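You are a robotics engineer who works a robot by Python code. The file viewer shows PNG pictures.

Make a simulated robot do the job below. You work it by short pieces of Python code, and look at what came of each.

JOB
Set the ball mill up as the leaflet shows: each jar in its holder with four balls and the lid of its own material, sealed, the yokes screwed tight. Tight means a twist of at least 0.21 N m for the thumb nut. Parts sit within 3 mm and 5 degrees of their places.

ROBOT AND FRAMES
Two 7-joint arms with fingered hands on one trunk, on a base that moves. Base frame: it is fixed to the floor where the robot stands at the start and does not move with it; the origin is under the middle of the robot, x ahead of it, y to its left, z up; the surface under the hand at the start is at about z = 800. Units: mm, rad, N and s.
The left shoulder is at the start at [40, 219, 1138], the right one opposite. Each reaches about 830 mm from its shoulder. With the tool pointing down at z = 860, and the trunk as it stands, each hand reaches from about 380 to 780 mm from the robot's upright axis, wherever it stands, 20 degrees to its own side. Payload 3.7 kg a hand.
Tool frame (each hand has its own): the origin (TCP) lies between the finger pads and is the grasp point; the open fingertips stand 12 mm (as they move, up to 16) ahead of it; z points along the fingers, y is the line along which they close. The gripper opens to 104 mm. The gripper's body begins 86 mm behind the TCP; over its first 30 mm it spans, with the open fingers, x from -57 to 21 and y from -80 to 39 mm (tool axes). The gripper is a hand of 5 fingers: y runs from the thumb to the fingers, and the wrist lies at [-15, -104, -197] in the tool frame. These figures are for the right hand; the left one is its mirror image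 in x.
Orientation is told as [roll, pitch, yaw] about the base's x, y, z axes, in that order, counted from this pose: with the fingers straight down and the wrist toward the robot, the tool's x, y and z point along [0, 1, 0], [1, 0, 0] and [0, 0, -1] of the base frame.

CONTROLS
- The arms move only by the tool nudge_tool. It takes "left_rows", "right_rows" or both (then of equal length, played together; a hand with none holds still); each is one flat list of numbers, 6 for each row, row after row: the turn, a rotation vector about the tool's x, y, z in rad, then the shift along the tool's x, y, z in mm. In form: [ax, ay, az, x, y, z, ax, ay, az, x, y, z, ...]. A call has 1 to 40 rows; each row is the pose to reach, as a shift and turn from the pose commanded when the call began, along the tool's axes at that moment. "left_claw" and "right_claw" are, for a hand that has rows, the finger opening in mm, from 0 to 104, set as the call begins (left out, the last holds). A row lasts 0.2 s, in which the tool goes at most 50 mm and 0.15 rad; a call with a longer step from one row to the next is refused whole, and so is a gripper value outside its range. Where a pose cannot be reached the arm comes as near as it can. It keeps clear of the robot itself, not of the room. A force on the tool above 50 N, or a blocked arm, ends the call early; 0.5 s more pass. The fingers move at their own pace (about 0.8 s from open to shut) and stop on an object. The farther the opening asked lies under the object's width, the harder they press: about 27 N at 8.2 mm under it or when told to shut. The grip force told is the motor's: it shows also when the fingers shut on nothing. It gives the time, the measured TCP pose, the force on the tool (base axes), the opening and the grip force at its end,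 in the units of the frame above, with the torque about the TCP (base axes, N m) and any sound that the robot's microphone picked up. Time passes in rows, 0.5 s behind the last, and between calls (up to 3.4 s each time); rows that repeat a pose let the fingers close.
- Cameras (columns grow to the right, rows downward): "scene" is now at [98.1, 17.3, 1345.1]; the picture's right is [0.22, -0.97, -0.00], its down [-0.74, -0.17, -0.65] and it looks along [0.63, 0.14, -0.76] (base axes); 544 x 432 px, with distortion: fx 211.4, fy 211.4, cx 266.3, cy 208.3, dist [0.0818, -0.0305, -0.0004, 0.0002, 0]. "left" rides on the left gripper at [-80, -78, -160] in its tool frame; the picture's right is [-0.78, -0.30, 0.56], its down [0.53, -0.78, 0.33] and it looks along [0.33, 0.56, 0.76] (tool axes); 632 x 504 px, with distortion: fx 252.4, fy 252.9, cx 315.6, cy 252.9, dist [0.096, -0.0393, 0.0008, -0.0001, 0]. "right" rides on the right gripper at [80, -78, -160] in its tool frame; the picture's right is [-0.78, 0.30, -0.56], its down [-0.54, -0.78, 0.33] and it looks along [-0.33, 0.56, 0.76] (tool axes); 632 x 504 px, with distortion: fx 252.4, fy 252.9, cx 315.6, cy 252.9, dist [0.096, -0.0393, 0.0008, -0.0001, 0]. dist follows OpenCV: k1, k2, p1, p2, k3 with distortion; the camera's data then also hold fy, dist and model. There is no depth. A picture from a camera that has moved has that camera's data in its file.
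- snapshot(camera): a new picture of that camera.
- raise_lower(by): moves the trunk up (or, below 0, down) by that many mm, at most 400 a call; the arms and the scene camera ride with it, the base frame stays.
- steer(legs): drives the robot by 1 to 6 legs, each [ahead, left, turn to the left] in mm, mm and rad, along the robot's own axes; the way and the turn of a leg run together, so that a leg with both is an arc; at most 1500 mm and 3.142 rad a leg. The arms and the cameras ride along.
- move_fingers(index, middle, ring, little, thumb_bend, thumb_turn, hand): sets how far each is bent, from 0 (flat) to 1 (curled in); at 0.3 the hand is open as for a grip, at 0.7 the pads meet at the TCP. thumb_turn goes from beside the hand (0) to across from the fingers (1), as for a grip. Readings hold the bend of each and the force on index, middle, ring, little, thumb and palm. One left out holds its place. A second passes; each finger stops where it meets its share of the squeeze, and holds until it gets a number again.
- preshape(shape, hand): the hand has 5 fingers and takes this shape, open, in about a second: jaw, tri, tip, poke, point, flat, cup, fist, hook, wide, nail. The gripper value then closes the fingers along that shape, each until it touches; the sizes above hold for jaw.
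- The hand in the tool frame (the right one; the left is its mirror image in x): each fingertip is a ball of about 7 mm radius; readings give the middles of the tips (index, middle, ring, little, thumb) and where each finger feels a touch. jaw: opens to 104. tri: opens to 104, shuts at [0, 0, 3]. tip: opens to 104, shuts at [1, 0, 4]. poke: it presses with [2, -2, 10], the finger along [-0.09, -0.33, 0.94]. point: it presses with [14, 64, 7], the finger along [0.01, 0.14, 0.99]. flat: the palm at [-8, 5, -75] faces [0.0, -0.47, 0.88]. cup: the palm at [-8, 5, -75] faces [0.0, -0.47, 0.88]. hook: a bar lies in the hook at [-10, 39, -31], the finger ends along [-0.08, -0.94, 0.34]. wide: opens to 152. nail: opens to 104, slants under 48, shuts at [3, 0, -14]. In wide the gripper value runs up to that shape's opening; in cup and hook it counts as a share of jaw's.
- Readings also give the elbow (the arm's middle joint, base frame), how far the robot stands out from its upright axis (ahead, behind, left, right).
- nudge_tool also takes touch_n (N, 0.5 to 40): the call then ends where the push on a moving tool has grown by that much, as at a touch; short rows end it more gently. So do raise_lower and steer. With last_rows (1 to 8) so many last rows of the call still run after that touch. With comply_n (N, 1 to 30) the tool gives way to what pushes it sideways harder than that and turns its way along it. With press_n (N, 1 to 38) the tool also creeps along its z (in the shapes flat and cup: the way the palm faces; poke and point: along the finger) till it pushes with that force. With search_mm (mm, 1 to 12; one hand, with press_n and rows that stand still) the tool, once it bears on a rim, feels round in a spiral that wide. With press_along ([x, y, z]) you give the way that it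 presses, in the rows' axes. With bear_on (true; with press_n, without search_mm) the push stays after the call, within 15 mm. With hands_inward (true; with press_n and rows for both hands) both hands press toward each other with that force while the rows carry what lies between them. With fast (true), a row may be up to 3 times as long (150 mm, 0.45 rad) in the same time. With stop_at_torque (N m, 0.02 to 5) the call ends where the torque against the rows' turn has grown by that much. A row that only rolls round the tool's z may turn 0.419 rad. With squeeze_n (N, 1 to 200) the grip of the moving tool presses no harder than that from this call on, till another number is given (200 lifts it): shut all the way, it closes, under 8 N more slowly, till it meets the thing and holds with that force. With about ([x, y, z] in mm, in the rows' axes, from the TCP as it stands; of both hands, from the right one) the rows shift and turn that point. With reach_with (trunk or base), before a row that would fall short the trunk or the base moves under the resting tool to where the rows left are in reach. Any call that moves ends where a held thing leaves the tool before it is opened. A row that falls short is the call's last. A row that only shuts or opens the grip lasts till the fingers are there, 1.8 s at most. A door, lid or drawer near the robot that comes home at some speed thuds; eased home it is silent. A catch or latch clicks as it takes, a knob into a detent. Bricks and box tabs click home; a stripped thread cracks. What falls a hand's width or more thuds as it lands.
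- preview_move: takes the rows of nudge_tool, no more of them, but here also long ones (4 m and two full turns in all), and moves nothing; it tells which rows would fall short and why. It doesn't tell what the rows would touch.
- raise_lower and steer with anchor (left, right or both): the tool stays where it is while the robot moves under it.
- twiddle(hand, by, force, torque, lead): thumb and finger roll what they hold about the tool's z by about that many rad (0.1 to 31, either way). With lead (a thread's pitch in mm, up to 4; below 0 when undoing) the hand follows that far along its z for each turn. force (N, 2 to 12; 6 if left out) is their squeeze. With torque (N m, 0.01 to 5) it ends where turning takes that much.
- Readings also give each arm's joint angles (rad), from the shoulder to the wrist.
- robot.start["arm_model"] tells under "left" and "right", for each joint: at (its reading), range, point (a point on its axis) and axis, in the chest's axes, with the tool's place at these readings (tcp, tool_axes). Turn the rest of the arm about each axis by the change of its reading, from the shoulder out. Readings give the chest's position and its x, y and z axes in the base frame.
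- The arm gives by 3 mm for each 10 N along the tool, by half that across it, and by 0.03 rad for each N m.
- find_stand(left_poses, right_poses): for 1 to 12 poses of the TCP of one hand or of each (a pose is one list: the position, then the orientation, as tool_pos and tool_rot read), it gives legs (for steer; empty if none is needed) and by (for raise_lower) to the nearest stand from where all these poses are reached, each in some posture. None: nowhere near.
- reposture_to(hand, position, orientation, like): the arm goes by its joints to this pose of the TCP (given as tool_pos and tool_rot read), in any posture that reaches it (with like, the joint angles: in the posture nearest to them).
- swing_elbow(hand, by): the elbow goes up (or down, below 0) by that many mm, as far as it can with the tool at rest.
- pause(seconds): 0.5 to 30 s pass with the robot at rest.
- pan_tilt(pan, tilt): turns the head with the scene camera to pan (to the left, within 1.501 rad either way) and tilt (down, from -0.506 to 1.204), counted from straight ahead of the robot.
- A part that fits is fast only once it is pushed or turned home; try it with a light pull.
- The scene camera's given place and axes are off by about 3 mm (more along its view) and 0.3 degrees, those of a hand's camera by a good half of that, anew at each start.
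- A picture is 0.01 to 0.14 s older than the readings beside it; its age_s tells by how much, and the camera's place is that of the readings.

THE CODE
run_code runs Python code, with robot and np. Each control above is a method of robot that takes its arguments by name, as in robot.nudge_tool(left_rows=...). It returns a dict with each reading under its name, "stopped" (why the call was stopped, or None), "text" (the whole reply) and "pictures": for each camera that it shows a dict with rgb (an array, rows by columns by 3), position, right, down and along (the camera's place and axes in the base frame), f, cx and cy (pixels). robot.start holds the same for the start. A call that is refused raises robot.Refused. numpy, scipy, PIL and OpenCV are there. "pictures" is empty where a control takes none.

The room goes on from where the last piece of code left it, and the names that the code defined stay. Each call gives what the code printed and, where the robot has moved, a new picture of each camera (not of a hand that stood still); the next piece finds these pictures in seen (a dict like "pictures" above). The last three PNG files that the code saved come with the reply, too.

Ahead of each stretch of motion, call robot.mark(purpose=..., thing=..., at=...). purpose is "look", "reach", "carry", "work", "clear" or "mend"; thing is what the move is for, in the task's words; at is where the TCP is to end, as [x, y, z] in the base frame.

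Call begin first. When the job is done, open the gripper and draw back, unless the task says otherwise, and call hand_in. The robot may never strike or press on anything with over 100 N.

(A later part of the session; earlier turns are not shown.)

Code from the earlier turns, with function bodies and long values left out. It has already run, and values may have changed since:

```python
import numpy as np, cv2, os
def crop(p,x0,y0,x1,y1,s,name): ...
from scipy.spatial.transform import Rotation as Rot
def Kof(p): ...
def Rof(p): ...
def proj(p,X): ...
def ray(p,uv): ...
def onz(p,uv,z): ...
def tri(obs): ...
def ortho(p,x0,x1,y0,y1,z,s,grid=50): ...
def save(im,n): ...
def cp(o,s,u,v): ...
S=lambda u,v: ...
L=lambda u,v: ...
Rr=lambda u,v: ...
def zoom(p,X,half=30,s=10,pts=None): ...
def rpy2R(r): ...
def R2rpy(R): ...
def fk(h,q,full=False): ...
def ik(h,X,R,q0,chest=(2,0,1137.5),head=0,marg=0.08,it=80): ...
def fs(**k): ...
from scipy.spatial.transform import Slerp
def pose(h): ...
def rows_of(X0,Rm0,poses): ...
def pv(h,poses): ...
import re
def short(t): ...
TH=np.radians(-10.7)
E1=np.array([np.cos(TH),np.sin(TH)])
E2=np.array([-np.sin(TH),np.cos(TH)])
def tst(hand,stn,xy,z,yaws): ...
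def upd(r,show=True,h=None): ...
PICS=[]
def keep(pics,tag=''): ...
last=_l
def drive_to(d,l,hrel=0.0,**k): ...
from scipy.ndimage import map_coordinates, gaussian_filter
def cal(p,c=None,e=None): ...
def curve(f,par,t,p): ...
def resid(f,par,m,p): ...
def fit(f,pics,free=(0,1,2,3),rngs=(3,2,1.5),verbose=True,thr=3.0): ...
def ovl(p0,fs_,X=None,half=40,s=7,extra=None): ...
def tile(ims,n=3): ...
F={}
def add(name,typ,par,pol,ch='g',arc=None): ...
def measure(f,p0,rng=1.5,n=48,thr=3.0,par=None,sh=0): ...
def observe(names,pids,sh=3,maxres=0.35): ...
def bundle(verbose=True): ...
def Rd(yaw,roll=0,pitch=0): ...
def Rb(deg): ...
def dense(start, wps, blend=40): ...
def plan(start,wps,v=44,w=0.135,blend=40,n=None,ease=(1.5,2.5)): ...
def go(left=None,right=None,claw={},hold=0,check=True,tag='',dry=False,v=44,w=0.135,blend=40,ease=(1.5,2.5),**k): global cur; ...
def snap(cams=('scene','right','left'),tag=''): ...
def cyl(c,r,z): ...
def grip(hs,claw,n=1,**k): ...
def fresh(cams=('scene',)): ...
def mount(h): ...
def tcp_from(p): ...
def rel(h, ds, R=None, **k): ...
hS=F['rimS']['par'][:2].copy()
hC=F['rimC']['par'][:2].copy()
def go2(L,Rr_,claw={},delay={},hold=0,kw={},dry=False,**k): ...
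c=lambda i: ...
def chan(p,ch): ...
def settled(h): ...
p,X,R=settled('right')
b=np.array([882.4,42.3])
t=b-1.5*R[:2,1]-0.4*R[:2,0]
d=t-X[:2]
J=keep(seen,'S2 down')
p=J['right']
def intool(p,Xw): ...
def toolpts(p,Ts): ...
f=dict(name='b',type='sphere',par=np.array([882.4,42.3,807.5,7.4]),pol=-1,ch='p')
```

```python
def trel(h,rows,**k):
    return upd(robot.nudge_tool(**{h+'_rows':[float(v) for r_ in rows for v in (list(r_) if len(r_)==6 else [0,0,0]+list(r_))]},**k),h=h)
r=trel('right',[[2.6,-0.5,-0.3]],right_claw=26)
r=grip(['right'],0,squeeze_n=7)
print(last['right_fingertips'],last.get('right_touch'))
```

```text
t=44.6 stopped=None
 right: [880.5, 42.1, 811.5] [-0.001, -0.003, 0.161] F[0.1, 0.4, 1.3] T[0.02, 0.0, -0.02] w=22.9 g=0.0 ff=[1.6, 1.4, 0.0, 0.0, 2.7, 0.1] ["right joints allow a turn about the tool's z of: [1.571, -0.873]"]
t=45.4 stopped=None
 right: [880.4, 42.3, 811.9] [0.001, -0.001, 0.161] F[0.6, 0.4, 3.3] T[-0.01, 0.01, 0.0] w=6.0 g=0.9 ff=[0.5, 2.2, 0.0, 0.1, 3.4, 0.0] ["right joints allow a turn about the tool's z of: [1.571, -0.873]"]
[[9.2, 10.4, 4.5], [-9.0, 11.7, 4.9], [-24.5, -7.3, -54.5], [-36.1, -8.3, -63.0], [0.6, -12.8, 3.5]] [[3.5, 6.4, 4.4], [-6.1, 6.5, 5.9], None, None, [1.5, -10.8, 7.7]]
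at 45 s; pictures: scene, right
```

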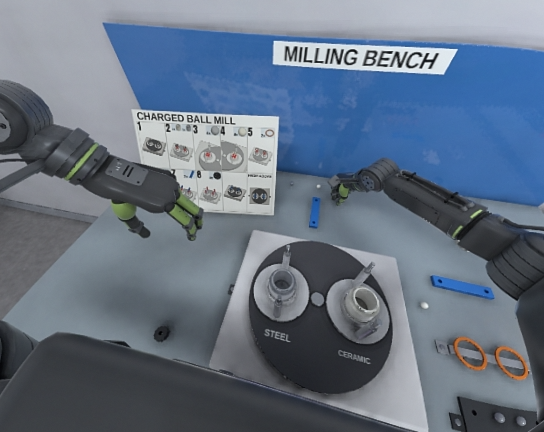

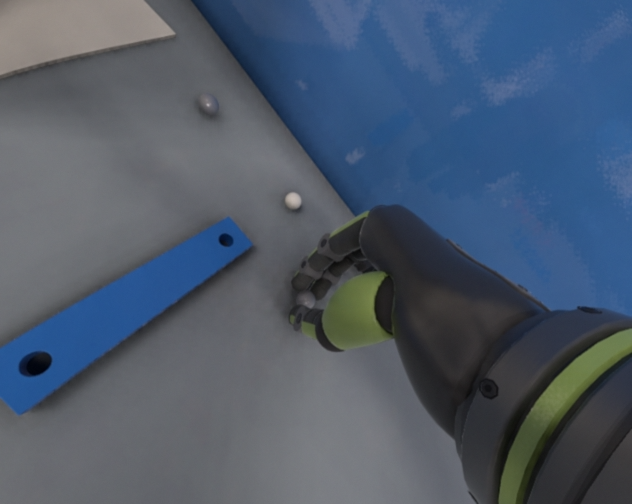

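```python
robot.mark(purpose='carry',thing='steel ball',at=[*hS,946])
r=trel('right',[[0,0,0],[0,0,-2],[0,0,-7],[0,0,-16],[0,0,-30]])
print(last['right_fingertips'],last.get('right_touch'))
K=snap(('right','scene','left'))
for n,hh in(('mS',hS),('mC',hC)):
    add(n,'circle',[*hh,932,19.2],1);fit(F[n],[K['scene'],K['left']],free=(0,1,2))
save(tile([zoom(K['right'],(306,300),40,8),ovl(K['left'],[F['mS']],half=40,s=8),ovl(K['scene'],[F['mS']],half=40,s=8)]),'a.png')
```

```text
t=46.8 stopped=None
 right: [879.4, 42.5, 841.9] [0.001, -0.003, 0.161] F[0.4, 0.0, 0.3] T[0.02, 0.0, 0.0] w=6.8 g=5.0 ff=[1.8, 3.1, 0.0, 0.0, 4.8, 0.0] ["right joints allow a turn about the tool's z of: [1.571, -1.047]"]
[[9.2, 10.4, 4.5], [-9.8, 12.2, 4.3], [-25.0, -5.5, -62.8], [-36.3, -7.2, -68.7], [0.3, -11.0, 3.0]] [[4.0, 5.2, 5.0], [-6.2, 7.5, 3.8], None, None, [-1.1, -6.3, 4.0]]
pics {'right': 34, 'scene': 35, 'left': 36}
mS [539.88 245.06 930.06  19.2 ] [(35, 48, 0.09), (36, 40, 0.29)]
mC [509.24  88.16 930.38  19.2 ] [(35, 48, 0.11), (36, 48, 0.42)]
at 47 s; pictures: scene, right, a.png
```

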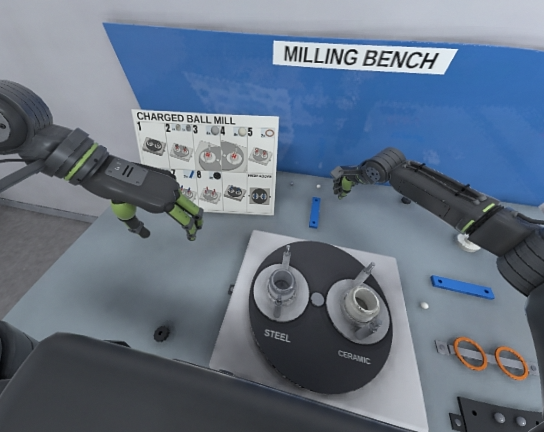

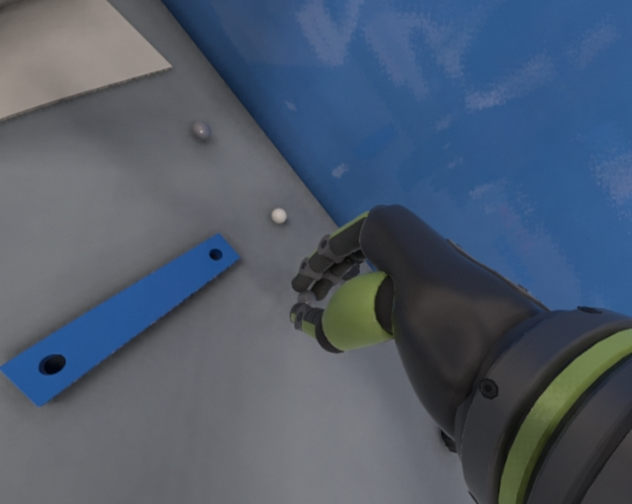

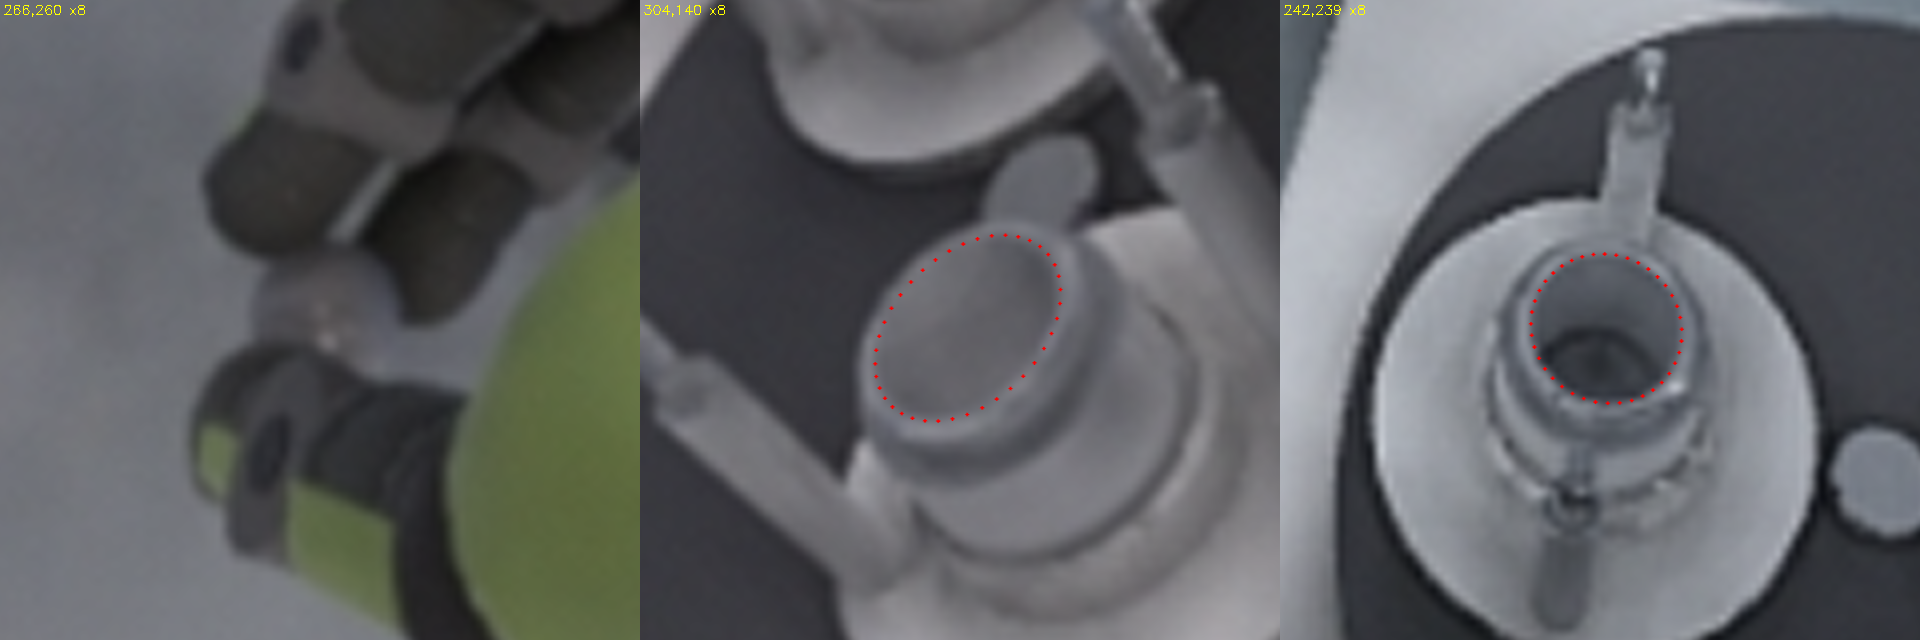

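```python
X,R=pose('right')
r=go(right=[([X[0]-10,X[1],900],None,40),([700,150,1010],None,70),([*hS,1010],Rb(112),35),([*hS,948],Rb(112))],hold=1)
p,X,R=settled('right');print(X,X[:2]-hS,last['right_fingertips'])
```

```text
t=50.5 stopped=None
 right: [540.4, 249.1, 946.8] [0.001, 0.005, 1.765] F[-0.8, -0.3, -0.3] T[0.02, 0.03, 0.0] w=6.1 g=5.6 ff=[2.0, 4.3, 0.0, 0.1, 5.0, 0.0] ["right joints allow a turn about the tool's z of: [2.618, -3.142]"]
rows 16 pics {}
[540.83 249.19 948.07] [2.69 3.29] [[7.2, 9.3, 3.9], [-9.8, 12.2, 4.3], [-25.2, -5.3, -64.4], [-37.2, -6.0, -69.9], [-1.1, -11.6, 2.9]]
at 50 s; pictures: scene, right
```

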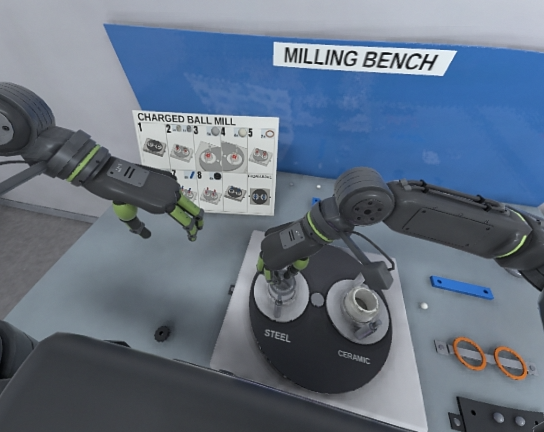

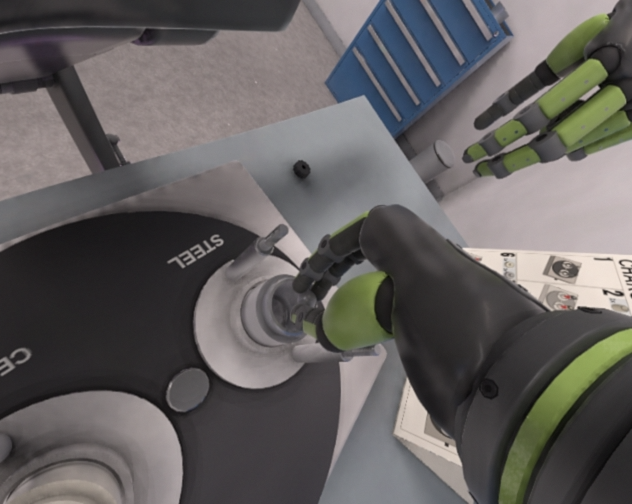

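```python
r=rel('right',[[-2,-2,-1.5],[-3.3,-3.3,-3]])
r=grip(['right'],20,n=2)
print(r['text'].split('\n')[-3:])
K=snap(('right','left'))
save(tile([zoom(K['right'],(295,305),50,8),zoom(cal(K['left']),[*hS,932],50,8)],2),'a.png')
```

```text
t=51.2 stopped=None
 right: [536.9, 245.5, 944.4] [0.002, 0.001, 1.765] F[-0.1, 0.1, 0.2] T[0.04, 0.0, -0.03] w=6.1 g=5.2 ff=[2.1, 4.5, 0.0, 0.1, 5.0, 0.0] ["right joints allow a turn about the tool's z of: [1.047, -3.142]"]
t=52.7 stopped=None
 right: [537.1, 245.4, 944.5] [0.002, 0.001, 1.764] F[0.3, 0.0, -1.0] T[0.0, -0.01, -0.01] w=19.3 g=0.1 ff=[0.1, 0.0, 0.0, 0.1, 0.0, 0.1] ["right joints allow a turn about the tool's z of: [1.047, -3.142]"]
['chest position: [269.0, 275.1, 1151.5]', 'chest axes: [[0.9823, -0.1873, -0.001], [0.1873, 0.9823, -0.0013], [0.0012, 0.0011, 1.0]]', 'head pan, tilt: [0.223, 0.862]']
pics {'right': 38, 'left': 39}
at 53 s; pictures: scene, right, a.png
```

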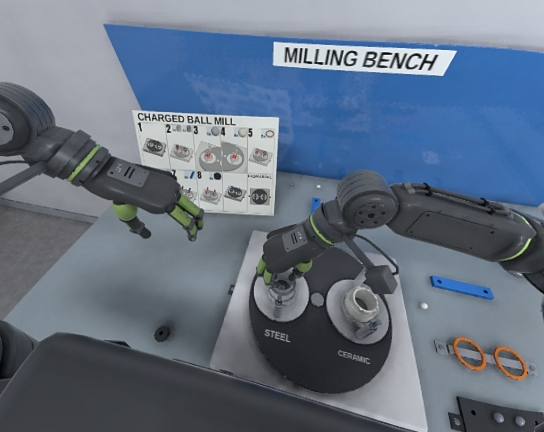

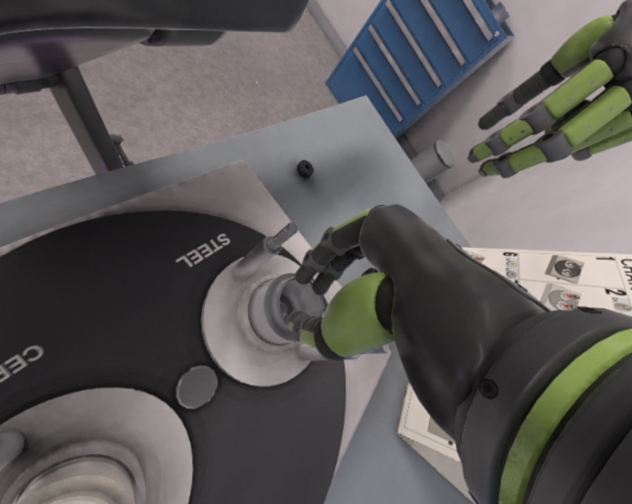

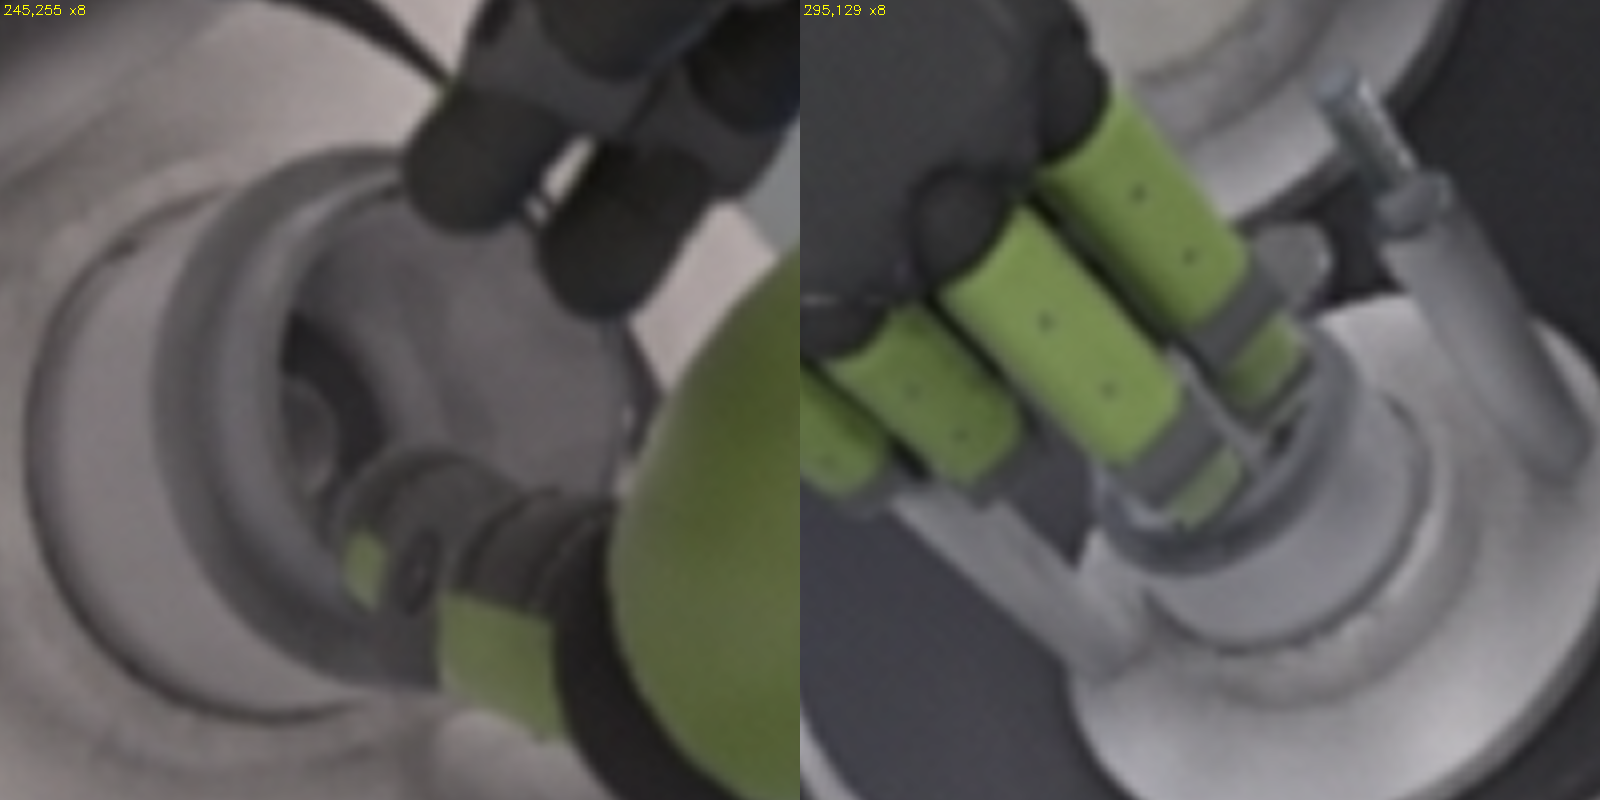

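```python
def equiv(X,R,d,l,hrel):
    # pose that, from the present stand, is the same to the robot as (X,R) is from stand (d,l,hrel)
    x0,y0,h0=last['robot x, y, heading'];b=d*E1+l*E2
    Q=Rot.from_euler('z',h0-(TH+np.radians(hrel))).as_matrix()
    return Q@(np.array(X,float)-[*b,0])+[x0,y0,0],Q@R
def tst2(h,stn,X,R):
    Xe,Re=equiv(X,R,*stn);X0,R0_=pose(h)
    mid=Slerp([0,1],Rot.from_matrix([R0_,Re]))(0.5).as_matrix()
    r=pv(h,[([*X0[:2],1030],R0_),([*(X0[:2]+Xe[:2])/2,1030],mid),([*Xe[:2],Xe[2]+50],Re),(Xe,Re)]);t=r['text']
    m=re.search(r'short by ([\d.]+) mm',t)
    return short(t)+(' '+m.group(1) if m else '')
jobs=[('S1',[963,196.5,812],Rd(0.45)),('C1',[949.4,97.4,812],Rb(10)),('C2',[544,-98,812],Rb(45)),('S3',[350,-145,819],Rb(90)),('S4',[343,-185,819],Rb(90)),('C3',[311,-138,819],Rb(90)),('C4',[304,-177,819],Rb(90)),
('dS',[*hS,945],Rb(112)),('dC',[*hC,945],Rb(112)),('rC',[*hC,930],Rb(125)),('R1',[452,-147,816],Rb(0)),('R2',[437,-223,816],Rb(0)),('lS',[660,-385,822],Rb(0))]
for stn in[(211,319,0),(211,319,10),(211,319,14)]:
    print(stn,[(n,tst2('right',stn,X,R)) for n,X,R in jobs])
```

```text
(211, 319, 0) [('S1', 'stretch 10.0'), ('C1', 'ok'), ('C2', 'ok'), ('S3', 'ok'), ('S4', 'ok'), ('C3', 'j4 56.0'), ('C4', 'j4 48.0'), ('dS', 'ok'), ('dC', 'ok'), ('rC', 'ok'), ('R1', 'j4 67.0'), ('R2', 'j4 80.0'), ('lS', 'ok')]
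(211, 319, 10) [('S1', 'ok'), ('C1', 'ok'), ('C2', 'ok'), ('S3', 'j4 102.0'), ('S4', 'j4 113.0'), ('C3', 'j4 122.0'), ('C4', 'j4 132.0'), ('dS', 'ok'), ('dC', 'ok'), ('rC', 'ok'), ('R1', 'j4 118.0'), ('R2', 'j4 143.0'), ('lS', 'ok')]
(211, 319, 14) [('S1', 'ok'), ('C1', 'ok'), ('C2', 'j4 264.0'), ('S3', 'j4 122.0'), ('S4', 'j4 134.0'), ('C3', 'j4 137.0'), ('C4', 'j4 152.0'), ('dS', 'ok'), ('dC', 'ok'), ('rC', 'ok'), ('R1', 'j4 134.0'), ('R2', 'j4 163.0'), ('lS', 'ok')]
at 53 s; pictures: scene
```

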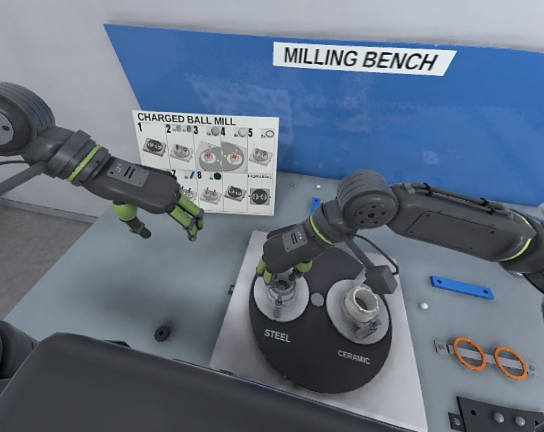

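```python
def handpts(h,w=34):
    o=w/2+7
    A=np.array([(9,o,3,8),(-9,o,3,8),(9,o/2+30,-25,11),(-9,o/2+30,-25,11),(9,35,-70,14),(-15,35,-70,14),(-45,20,-70,14),(-28,28,-36,10),(-45,18,-42,10),(-26,-6,-55,9),(-37,-8,-62,9),
      (0,-o,3,8),(0,-o/2-25,-25,11),(3,-45,-70,21),(-15,-20,-110,42),(-15,-65,-150,38),(-15,-104,-197,45),(85,-86,-171,35)],float)
    if h=='left':A[:,0]*=-1
    return A
POSTS=[np.array([538.1,245.5])+s*49.7*E1 for s in(1,-1)]+[np.array([508,88.5])+s*49.7*E1 for s in(1,-1)]
LB=np.array([808,262,803.]);LU=np.array([149,-5,262.]);LL=np.array([13,418,0.])
def clear(h,pl,w=34):
    A=handpts(h,w);best={}
    for i,(X,R) in enumerate(pl):
        Q=X+A[:,:3]@R.T;r=A[:,3]
        u=np.clip((Q-LB)@LU/(LU@LU),0,1);v=np.clip((Q-LB)@LL/(LL@LL),0,1)
        ds={'leaf':np.linalg.norm(Q-(LB+u[:,None]*LU+v[:,None]*LL),axis=1)-r,'wall':981-Q[:,:2]@E1-r,
            'post':np.min([np.hypot(np.linalg.norm(Q[:,:2]-p,axis=1),np.maximum(Q[:,2]-975,0))-4-r for p in POSTS],0)}
        b=Q[:,:2]-[523.4,167];dm=np.c_[np.maximum(abs(b@E1)-160,0),np.maximum(abs(b@E2)-190,0),np.maximum(Q[:,2]-878,0)]
        ds['mill']=np.linalg.norm(dm,axis=1)-r
        for k,d in ds.items():
            if k not in best or d.min()<best[k][0]:best[k]=(round(float(d.min())),i,int(d.argmin()))
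    x0,y0,h0=last['robot x, y, heading'];s=1 if h=='left' else -1
    sh=np.array(last['chest position'])+Rot.from_euler('z',h0).as_matrix()@[38,s*219,0]
    wd=[np.linalg.norm(X+R@[s*15,-104,-197]-sh) for X,R in pl];best['wrist']=(round(min(wd)),round(max(wd)))
    return best
X,R=pose('right')
robot.mark(purpose='reach',thing='steel ball',at=[963,196,812])
wp=[([*X[:2],1015],R,35),([760,60,1010],Rd(0.3))]
print(clear('right',plan(pose('right'),wp)))
r=go(right=wp,claw={'right':30})
r=drive_to(216,405,np.radians(7))
```

```text
{'leaf': (202, 11, 2), 'wall': (193, 14, 6), 'post': (24, 3, 1), 'mill': (69, 0, 1), 'wrist': (321, 406)}
t=56.2 stopped=None
 right: [759.0, 57.7, 1009.4] [0.003, 0.002, 0.306] F[-0.4, 0.6, -1.0] T[0.03, 0.03, 0.02] w=27.8 g=0.0 ff=[0.1, 0.0, 0.0, 0.0, 0.1, 0.0] ["right joints allow a turn about the tool's z of: [2.967, -2.269]"]
rows 15 pics {}
t=57.9 stopped=None
 left: [568.1, 571.2, 1045.5] [-0.002, -0.001, -1.368] F[-0.2, -0.8, 1.1] T[-0.01, 0.02, 0.02] w=64.2 g=0.1 ff=[0.0, 0.1, 0.0, 0.1, 0.0, 0.0]
 right: [803.6, 205.8, 1011.4] [0.0, -0.006, 0.43] F[-0.8, 0.5, 0.5] T[-0.01, 0.02, -0.01] w=27.9 g=0.1 ff=[0.1, 0.1, 0.0, 0.0, 0.0, 0.1] 
base [291.9  359.6   -0.06] 220.0589604184277 407.54364666813404 7.434140567754307
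at 58 s; pictures: scene, right, left
```

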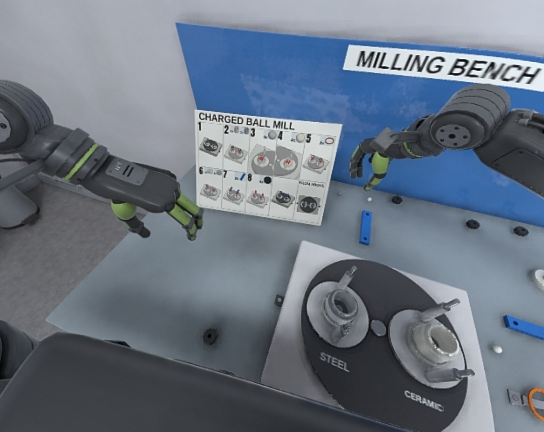

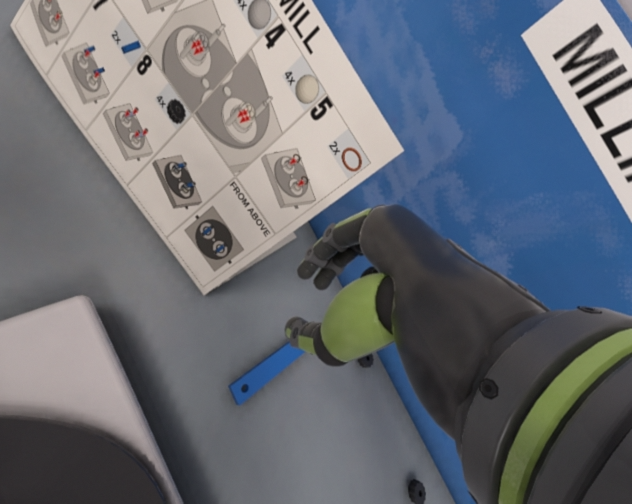

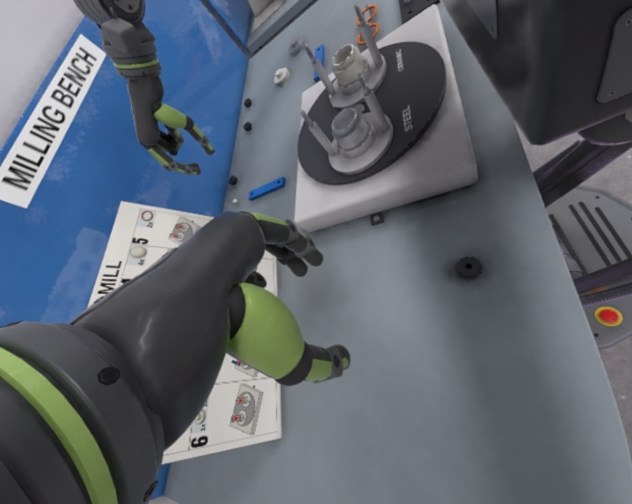

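```python
M=keep(seen,'stand2')
def ball_tcp(b,R): return np.array(b[:2])-0.5*R[:2,1]-0.3*R[:2,0]
Rq=Rd(0.5);t=ball_tcp([963.3,196.5],Rq)
wp=[([925,172,910],Rq,50),([*t,832],Rq)]
print(clear('right',plan(pose('right'),wp+[([*t,812],Rq)]),30))
go(right=wp+[([*t,812],Rq)],dry=True)
r=go(right=wp,hold=1)
def see_ball(h,b,ch,zc=807.6):
    p,X,R=settled(h)
    f=dict(name='ball',type='sphere',par=np.r_[b[:2],zc,7.3],pol=-1,ch=ch);fit(f,[p],free=(0,1),thr=1,rngs=(4,2,1.5))
    save(ovl(p,[f],half=50,s=8,extra=toolpts(p,last[h+'_fingertips'])),'a.png')
    X,R=tcp_from(p);print('tcp',X,'ball in tool',intool(p,f['par'][:3]));return f['par'][:3],X,R
b,X,R=see_ball('right',[963.3,196.5],'p')
```

```text
{'leaf': (28, 7, 17), 'wall': (13, 6, 6), 'post': (185, 1, 17), 'mill': (145, 7, 17), 'wrist': (412, 580)}
rows 8 every row is in reach
right fingertips at the last pose, as now bent (base frame): [[978.0, 214.0, 807.0], [987.0, 198.0, 807.0], [969.0, 170.0, 867.0], [973.0, 160.0, 873.0], [943.0, 185.0, 808.0]]
t=59.7 stopped=None
 right: [964.5, 193.1, 831.5] [-0.001, 0.002, 0.503] F[-0.2, -0.5, 0.2] T[0.01, -0.02, 0.03] w=27.9 g=0.1 ff=[0.0, 0.0, 0.0, 0.0, 0.0, 0.0] ["right joints allow a turn about the tool's z of: [1.396, -0.349]"]
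rows 8 pics {}
ball [962.36 198.1  807.6    7.3 ] [(43, 48, 0.32)]
tcp [963.63 195.28 832.37] ball in tool [ 3.14  0.26 24.77]
at 60 s; pictures: scene, right, a.png
```

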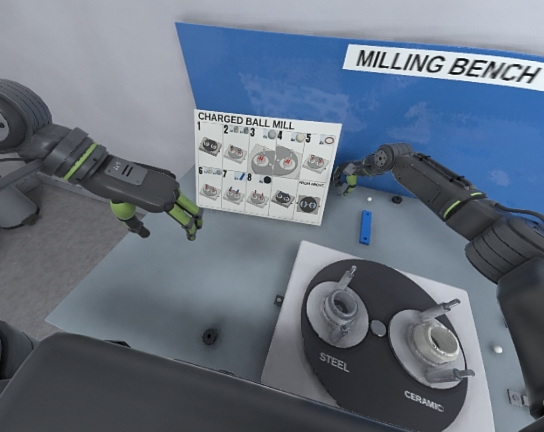

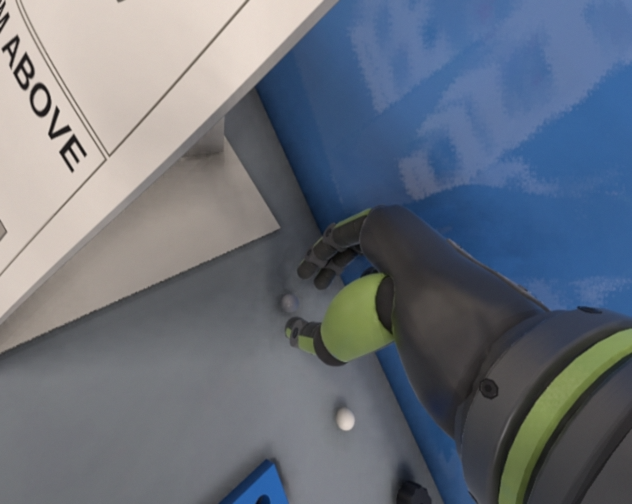

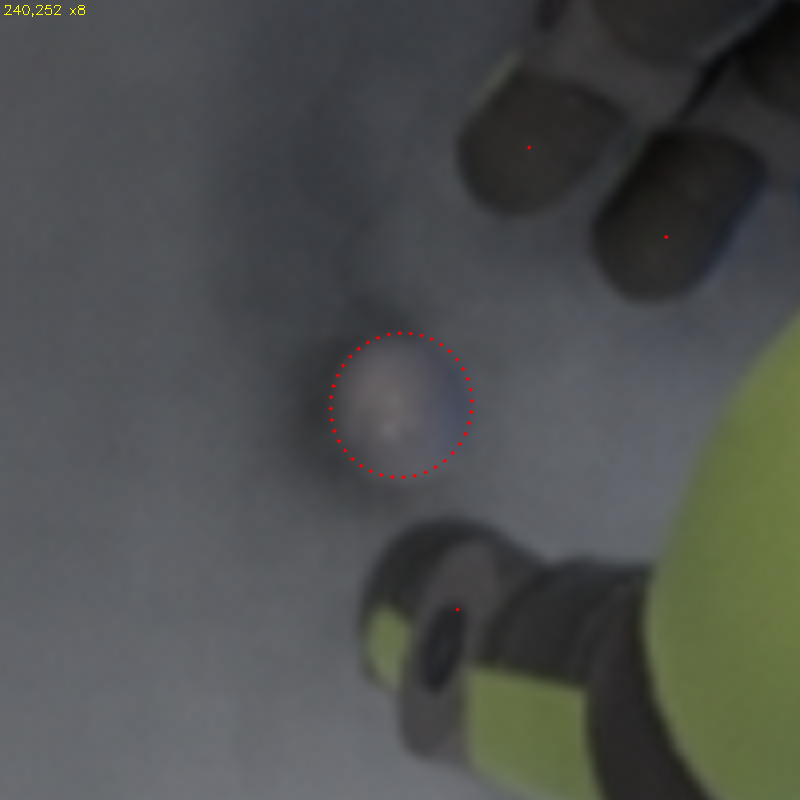

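```python
def pick_ball(h,b,X,R,zt,xb=0.7):
    bt=R.T@(b-X);dx,dy=bt[0]-xb,bt[1]-0.3;dz=X[2]-zt
    rows=[[dx*.6,dy*.6,4],[dx,dy,8]]+[[dx,dy,z] for z in np.arange(12,dz-3,4)]+[[dx,dy,dz+k] for k in(-3,-1.5,0,1,2,3)]
    r=trel(h,rows,touch_n=1.5)
    if not r['stopped']: raise RuntimeError('no touch')
    r=grip([h],0,n=2,squeeze_n=7)
    r=trel(h,[[0,0,-1],[0,0,-5],[0,0,-14],[0,0,-28]])
    print(last[h+'_fingertips'],last.get(h+'_touch'))
    ff=last[h+'_finger forces']
    if not(4<last[h+'_width']<10 and ff[4]>2): raise RuntimeError('ball not held')
pick_ball('right',b,X,R,812)
```

```text
t=61.8 stopped=stopped in row 8 (right hand): the force on the tool changed by as much as was asked; the commanded pose now lies on the row's line, as far along as the tool got
 right: [963.2, 197.0, 812.2] [-0.003, 0.001, 0.501] F[-0.2, 0.0, 0.7] T[-0.01, 0.04, 0.02] w=28.6 g=0.0 ff=[0.0, 0.1, 0.0, 0.1, 0.6, 0.0] ["right joints allow a turn about the tool's z of: [1.396, -0.349]", "stopped in row 8 (right hand): the force on the tool changed by as much as was asked; the commanded pose now lies on the row's line, as far along as the tool got"]
t=63.3 stopped=None
 right: [963.3, 197.1, 812.4] [-0.005, 0.001, 0.501] F[-0.6, -0.6, 1.5] T[-0.02, 0.03, 0.01] w=6.8 g=4.7 ff=[1.9, 3.1, 0.0, 0.1, 5.1, 0.0] ["right joints allow a turn about the tool's z of: [1.396, -0.349]"]
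t=64.5 stopped=None
 right: [963.5, 196.7, 840.0] [-0.005, 0.0, 0.501] F[-0.6, 0.8, 0.0] T[-0.03, -0.01, 0.03] w=6.7 g=5.2 ff=[2.3, 2.8, 0.1, 0.1, 4.4, 0.0] ["right joints allow a turn about the tool's z of: [1.571, -0.349]"]
[[8.2, 9.4, 4.0], [-7.8, 12.7, 3.9], [-24.4, -6.2, -63.9], [-36.4, -6.7, -69.4], [-0.4, -11.8, 2.9]] [[4.0, 7.1, 5.7], [-7.0, 8.2, 3.9], None, None, [-0.7, -5.9, 2.9]]
at 65 s; pictures: scene, right
```

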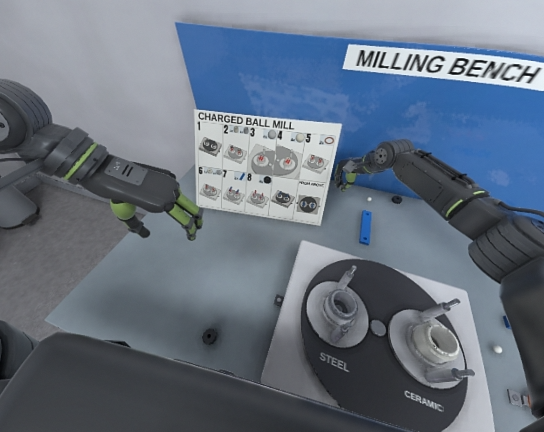

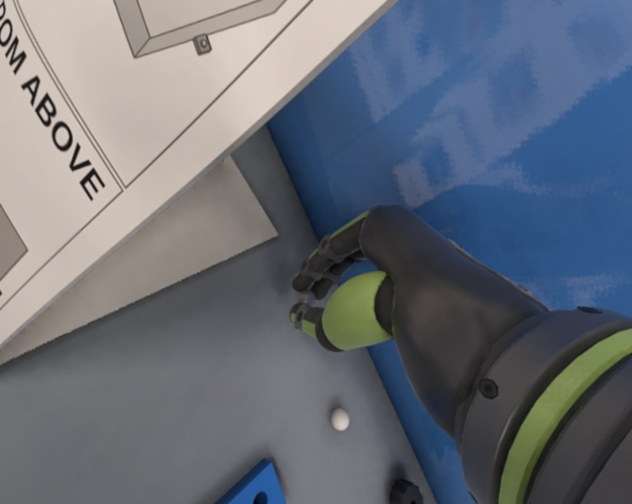

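```python
CMD={}
def meas(h): return np.array(last[h+'_tool_pos'],float),rpy2R(last[h+'_tool_rot'])
def fuse(a,b,w,wr=None): return a[0]*(1-w)+b[0]*w,Slerp([0,1],Rot.from_matrix([a[1],b[1]]))(w if wr is None else wr).as_matrix()
def pose(h): return CMD[h] if h in CMD else meas(h)
def nudge(**k):
    pre={h:pose(h) for h in('left','right') if h+'_rows' in k}
    r=robot.nudge_tool(**k);upd(r,show=False)
    for h,(X,R) in pre.items():
        row=np.array(k[h+'_rows'][-6:]);pred=(X+R@row[3:],R@Rot.from_rotvec(row[:3]).as_matrix())
        m=meas(h);big=np.linalg.norm(pred[0]-m[0])>6 or (Rot.from_matrix(pred[1].T@m[1]).magnitude()>0.03)
        odd=any(a in k for a in('press_n','comply_n','about'))
        moved=np.linalg.norm(row[3:])>60
        CMD[h]=m if big else fuse(pred,m,1.0,0.2) if (r['stopped'] or odd) else fuse(pred,m,0.6 if moved else 0.25,0.2)
    return r
def brief(r,hs):
    s=f"t={r['time_s']}"+(f" STOP[{r['stopped'][:110]}]" if r['stopped'] else '')
    for h in hs: s+=f" | {h} {r[h+'_tool_pos']} {r[h+'_tool_rot']} F{r[h+'_wrist_force']} T{r[h+'_torque']} w={r[h+'_width']} g={r[h+'_gripper_force']} ff={r[h+'_finger forces']}"
    ex=[l for l in r['text'].split('\n') if not l.startswith(('time_s','left_','right_','trunk','robot x','stands','chest','head','left joints allow','right joints allow','stopped in'))]
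    print(s,ex if ex else '');return r
def trel(h,rows,**k):
    return brief(nudge(**{h+'_rows':[float(v) for r_ in rows for v in (list(r_) if len(r_)==6 else [0,0,0]+list(r_))]},**k),[h])
def rel(h,ds,**k): return trel(h,[pose(h)[1].T@np.array(d,float) for d in ds],**k)
def grip(hs,claw,n=1,**k):
    a={}
    for h in hs: a[h+'_rows']=[0.]*6*n;a[h+'_claw']=float(claw)
    return brief(nudge(**a,**k),hs)
def go(left=None,right=None,claw={},hold=0,dry=False,delay={},v=44,w=0.135,blend=40,ease=(1.5,2.5),minclear=5,**k):
    W={h:x for h,x in(('left',left),('right',right)) if x}
    pl={h:[pose(h)]*delay.get(h,0)+plan(pose(h),x,v,w,blend,ease=ease) for h,x in W.items()};n=max(len(p) for p in pl.values())
    pl={h:[pose(h)]*delay.get(h,0)+plan(pose(h),x,v,w,blend,n=n-delay.get(h,0),ease=ease) for h,x in W.items()}
    args={h+'_rows':rows_of(*pose(h),p+[p[-1]]*hold) for h,p in pl.items()}
    t=robot.preview_move(**args)['text'].split('\n')[0]
    cl={h:clear(h,p,claw.get(h,last[h+'_width'])) for h,p in pl.items()}
    bad=not t.startswith('every') or any(v_[0]<minclear for c_ in cl.values() for k_,v_ in c_.items() if k_!='wrist')
    print('rows',n,cl,t if (dry or bad) else '')
    if dry:return pl
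    if bad:raise RuntimeError('not clear / not in reach')
    for h,c in claw.items():args[h+'_claw']=float(c)
    return brief(nudge(**args,**k),list(W))
def settled(h):
    p=keep({h:robot.snapshot(camera=h)['pictures'][h]},'settled')[h]
    X,R=fuse(tcp_from(p),meas(h),0.3)
    if np.linalg.norm(last[h+'_wrist_force'])<4: CMD[h]=fuse(pose(h),(X,R),0.5,0.2)
    return p,X,R
def drop_ball(h,c,via,yaw=118):
    Rq=Rb(yaw if h=='right' else -yaw)
    go(**{h:via+[([*c,1008],Rq,35),([*c,946],Rq)]},hold=1)
    p,X,R=settled(h);d=c-X[:2];print('off',d,X[2],last[h+'_width'])
    if not(4<last[h+'_width']<10 and last[h+'_finger forces'][4]>2): raise RuntimeError('ball not held')
    if np.linalg.norm(d)>4.5 or X[2]>949: rel(h,[[*d,945-X[2]]])
    r=grip([h],22,n=1)
_d=drive_to
def drive_to(*a,**k):
    CMD.clear();return _d(*a,**k)
p,X,R=settled('right')
robot.mark(purpose='carry',thing='steel ball',at=[*hS,945])
drop_ball('right',hS,[([925,172,905],R,40),([760,170,1010],None,70)])
```

```text
rows 16 {'right': {'leaf': (47, 3, 4), 'wall': (19, 0, 6), 'post': (19, 11, 0), 'mill': (57, 15, 0), 'wrist': (267, 564)}} 
t=68.1 | right [537.4, 246.8, 949.5] [0.007, -0.005, 1.868] F[-0.3, 0.0, -0.2] T[0.02, 0.0, -0.01] w=7.5 g=7.1 ff=[3.2, 4.2, 0.1, 0.0, 5.8, 0.0] 
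off [ 0.87 -1.51] 949.4331700425339 7.5
t=68.5 | right [538.6, 246.1, 944.4] [0.007, -0.006, 1.866] F[-0.7, 0.3, -0.8] T[0.02, 0.01, 0.03] w=7.5 g=7.1 ff=[3.2, 4.4, 0.0, 0.0, 5.8, 0.1] 
t=70.6 | right [538.8, 247.3, 946.2] [0.007, -0.005, 1.866] F[0.0, 0.4, 1.2] T[-0.02, 0.03, 0.0] w=21.3 g=0.1 ff=[0.0, 0.1, 0.1, 0.1, 1.2, 0.0]
at 71 s; pictures: scene, right
```

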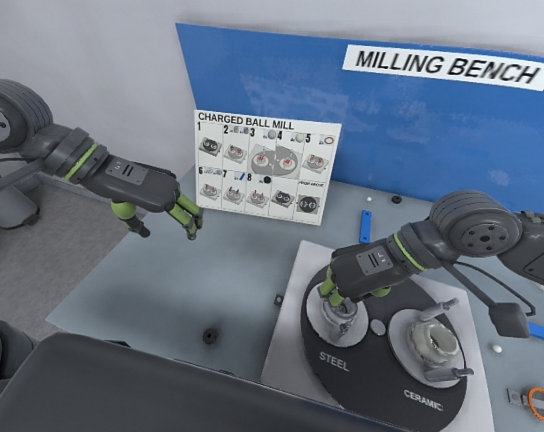

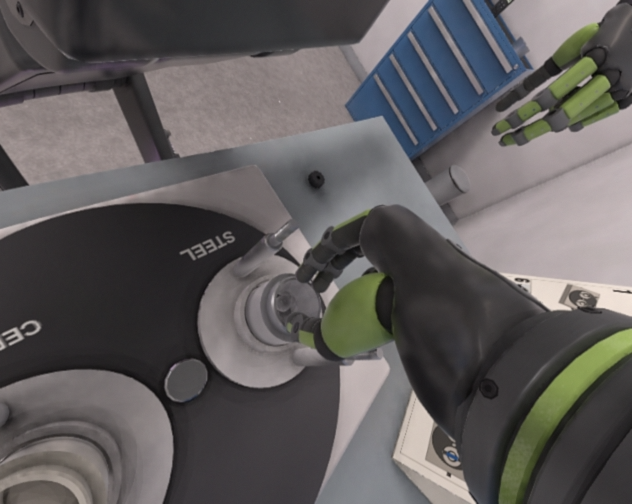

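```python
def drop_ball(h,c,via,yaw=118):
    Rq=Rb(yaw if h=='right' else -yaw)
    go(**{h:via+[([*c,1008],Rq,35),([*c,947],Rq)]},hold=1)
    p,X,R=settled(h);d=c-X[:2];print('off',d,X[2],last[h+'_width'])
    if not(4<last[h+'_width']<10 and last[h+'_finger forces'][4]>2): raise RuntimeError('ball not held')
    if np.linalg.norm(d)>5 or X[2]>952: rel(h,[[*d,947-X[2]]])
    r=grip([h],20,n=1)
def to_ball(h,b,via,yaw,zt,ch,zc,mk):
    Rq=Rb(yaw);t=ball_tcp(b,Rq);X,R=pose(h)
    robot.mark(purpose='reach',thing=mk,at=[float(t[0]),float(t[1]),zt])
    go(**{h:[([*X[:2],1010],R,30)]+via+[([*t,zt+60],Rq,30),([*t,zt+20],Rq)]},claw={h:30},hold=1)
    return see_ball(h,b,ch,zc)
b,X,R=to_ball('right',F['S3']['par'],[([520,70,1010],Rb(110),60),([420,-110,985],Rb(75),50)],55,819,'g',814.5,'steel ball')
K=snap(('scene',))
save(zoom(cal(K['scene']),[*hS,915],30,14),'b.png')
```

```text
rows 16 {'right': {'leaf': (289, 0, 8), 'wall': (389, 4, 16), 'post': (24, 0, 0), 'mill': (70, 0, 11), 'wrist': (270, 383)}} 
t=74.9 | right [351.5, -146.8, 837.1] [-0.004, -0.004, 0.773] F[-0.2, -0.7, 0.8] T[-0.03, -0.01, -0.02] w=31.1 g=0.0 ff=[0.1, 0.0, 0.0, 0.0, 0.0, 0.1] 
ball [ 349.11 -147.66  814.5     7.3 ] [(46, 48, 0.22)]
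tcp [ 350.83 -148.94  836.34] ball in tool [ 2.15 -0.43 21.84]
pics {'scene': 47}
at 75 s; pictures: scene, right, a.png, b.png
```

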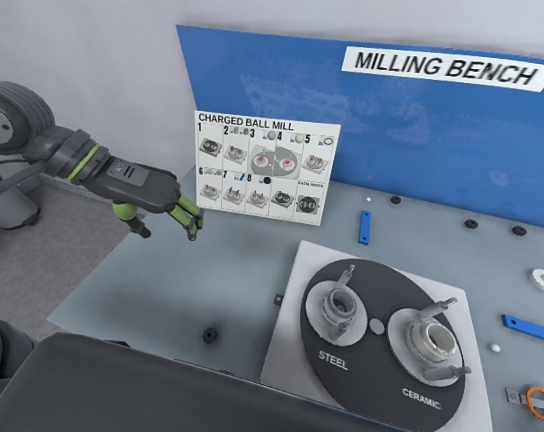

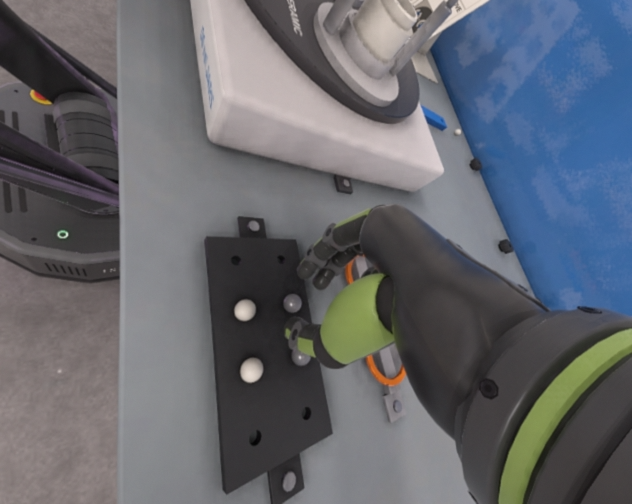

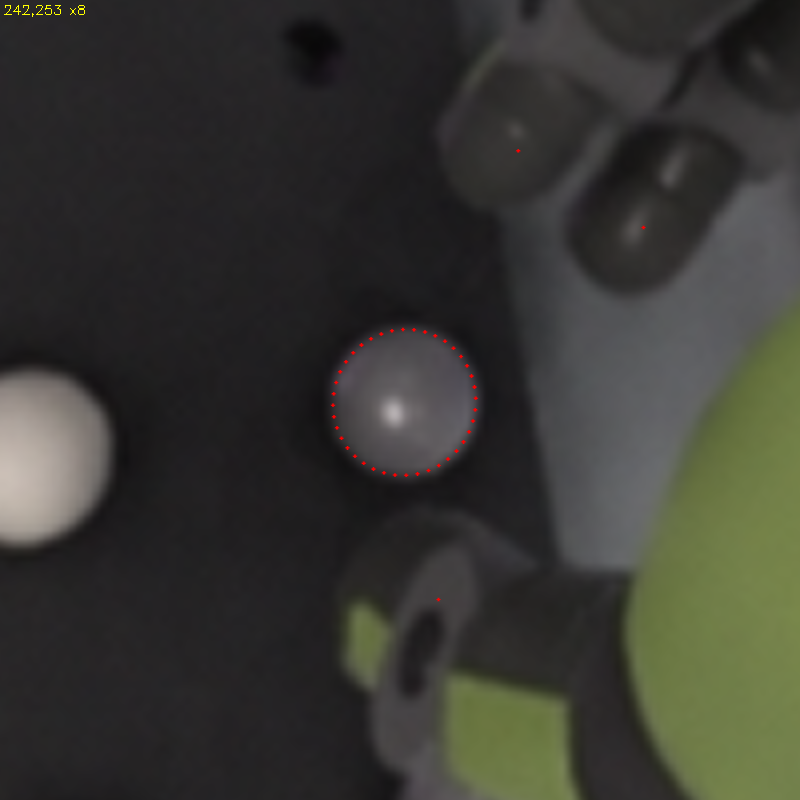

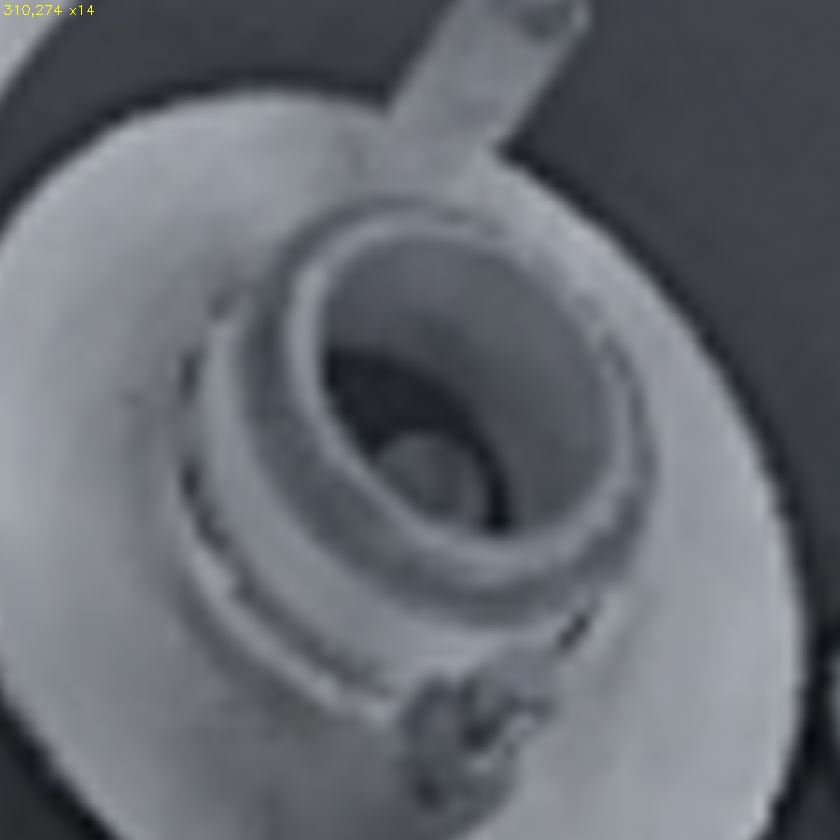

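```python
pick_ball('right',b,X,R,819.3)
X,R=pose('right')
robot.mark(purpose='carry',thing='steel ball',at=[*hS,947])
back=[([420,-110,985],Rb(75),50),([520,70,1010],Rb(110),60)]
drop_ball('right',hS,[([*X[:2],885],R,30)]+back)
K=snap(('right',));save(zoom(K['right'],(295,305),50,8),'b.png')
```

```text
t=77.0 STOP[stopped in row 8 (right hand): the force on the tool changed by as much as was asked; the commanded pose now l] | right [350.3, -146.6, 820.3] [-0.004, -0.004, 0.773] F[-1.4, 0.0, -0.1] T[0.01, -0.02, 0.01] w=31.3 g=0.0 ff=[0.1, 0.1, 0.0, 0.1, 0.0, 0.0] 
t=78.7 | right [350.1, -146.7, 820.7] [-0.004, -0.004, 0.773] F[-0.4, -0.7, 0.9] T[0.02, 0.0, 0.03] w=5.8 g=4.9 ff=[2.0, 3.1, 0.0, 0.0, 5.0, 0.0] 
t=80.1 | right [349.1, -145.3, 847.3] [-0.002, -0.004, 0.773] F[-0.6, -0.2, 0.4] T[-0.02, -0.01, 0.03] w=6.3 g=4.7 ff=[2.4, 3.8, 0.1, 0.0, 5.2, 0.1] 
[[8.7, 7.1, 4.0], [-8.9, 7.8, 4.1], [-24.6, -6.0, -63.0], [-36.5, -6.0, -69.4], [-0.1, -15.6, 2.6]] [[5.5, 2.5, 4.0], [-5.2, 3.9, 5.0], None, None, [-0.4, -9.0, 3.8]]
rows 16 {'right': {'leaf': (284, 15, 8), 'wall': (389, 10, 16), 'post': (22, 14, 2), 'mill': (58, 15, 0), 'wrist': (268, 379)}} 
t=84.2 | right [536.6, 246.7, 947.5] [0.003, 0.0, 1.877] F[-0.6, 0.6, -0.2] T[0.0, -0.01, -0.02] w=5.9 g=7.4 ff=[2.9, 5.2, 0.1, 0.1, 6.8, 0.0] 
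off [ 1.31 -0.85] 947.3055915972478 5.9
t=85.5 | right [536.7, 246.7, 947.5] [0.003, 0.0, 1.877] F[-0.6, -0.2, 0.5] T[0.02, -0.01, -0.01] w=19.9 g=0.1 ff=[0.0, 0.1, 0.1, 0.0, 0.0, 0.1] 
pics {'right': 49}
at 86 s; pictures: scene, right, b.png
```

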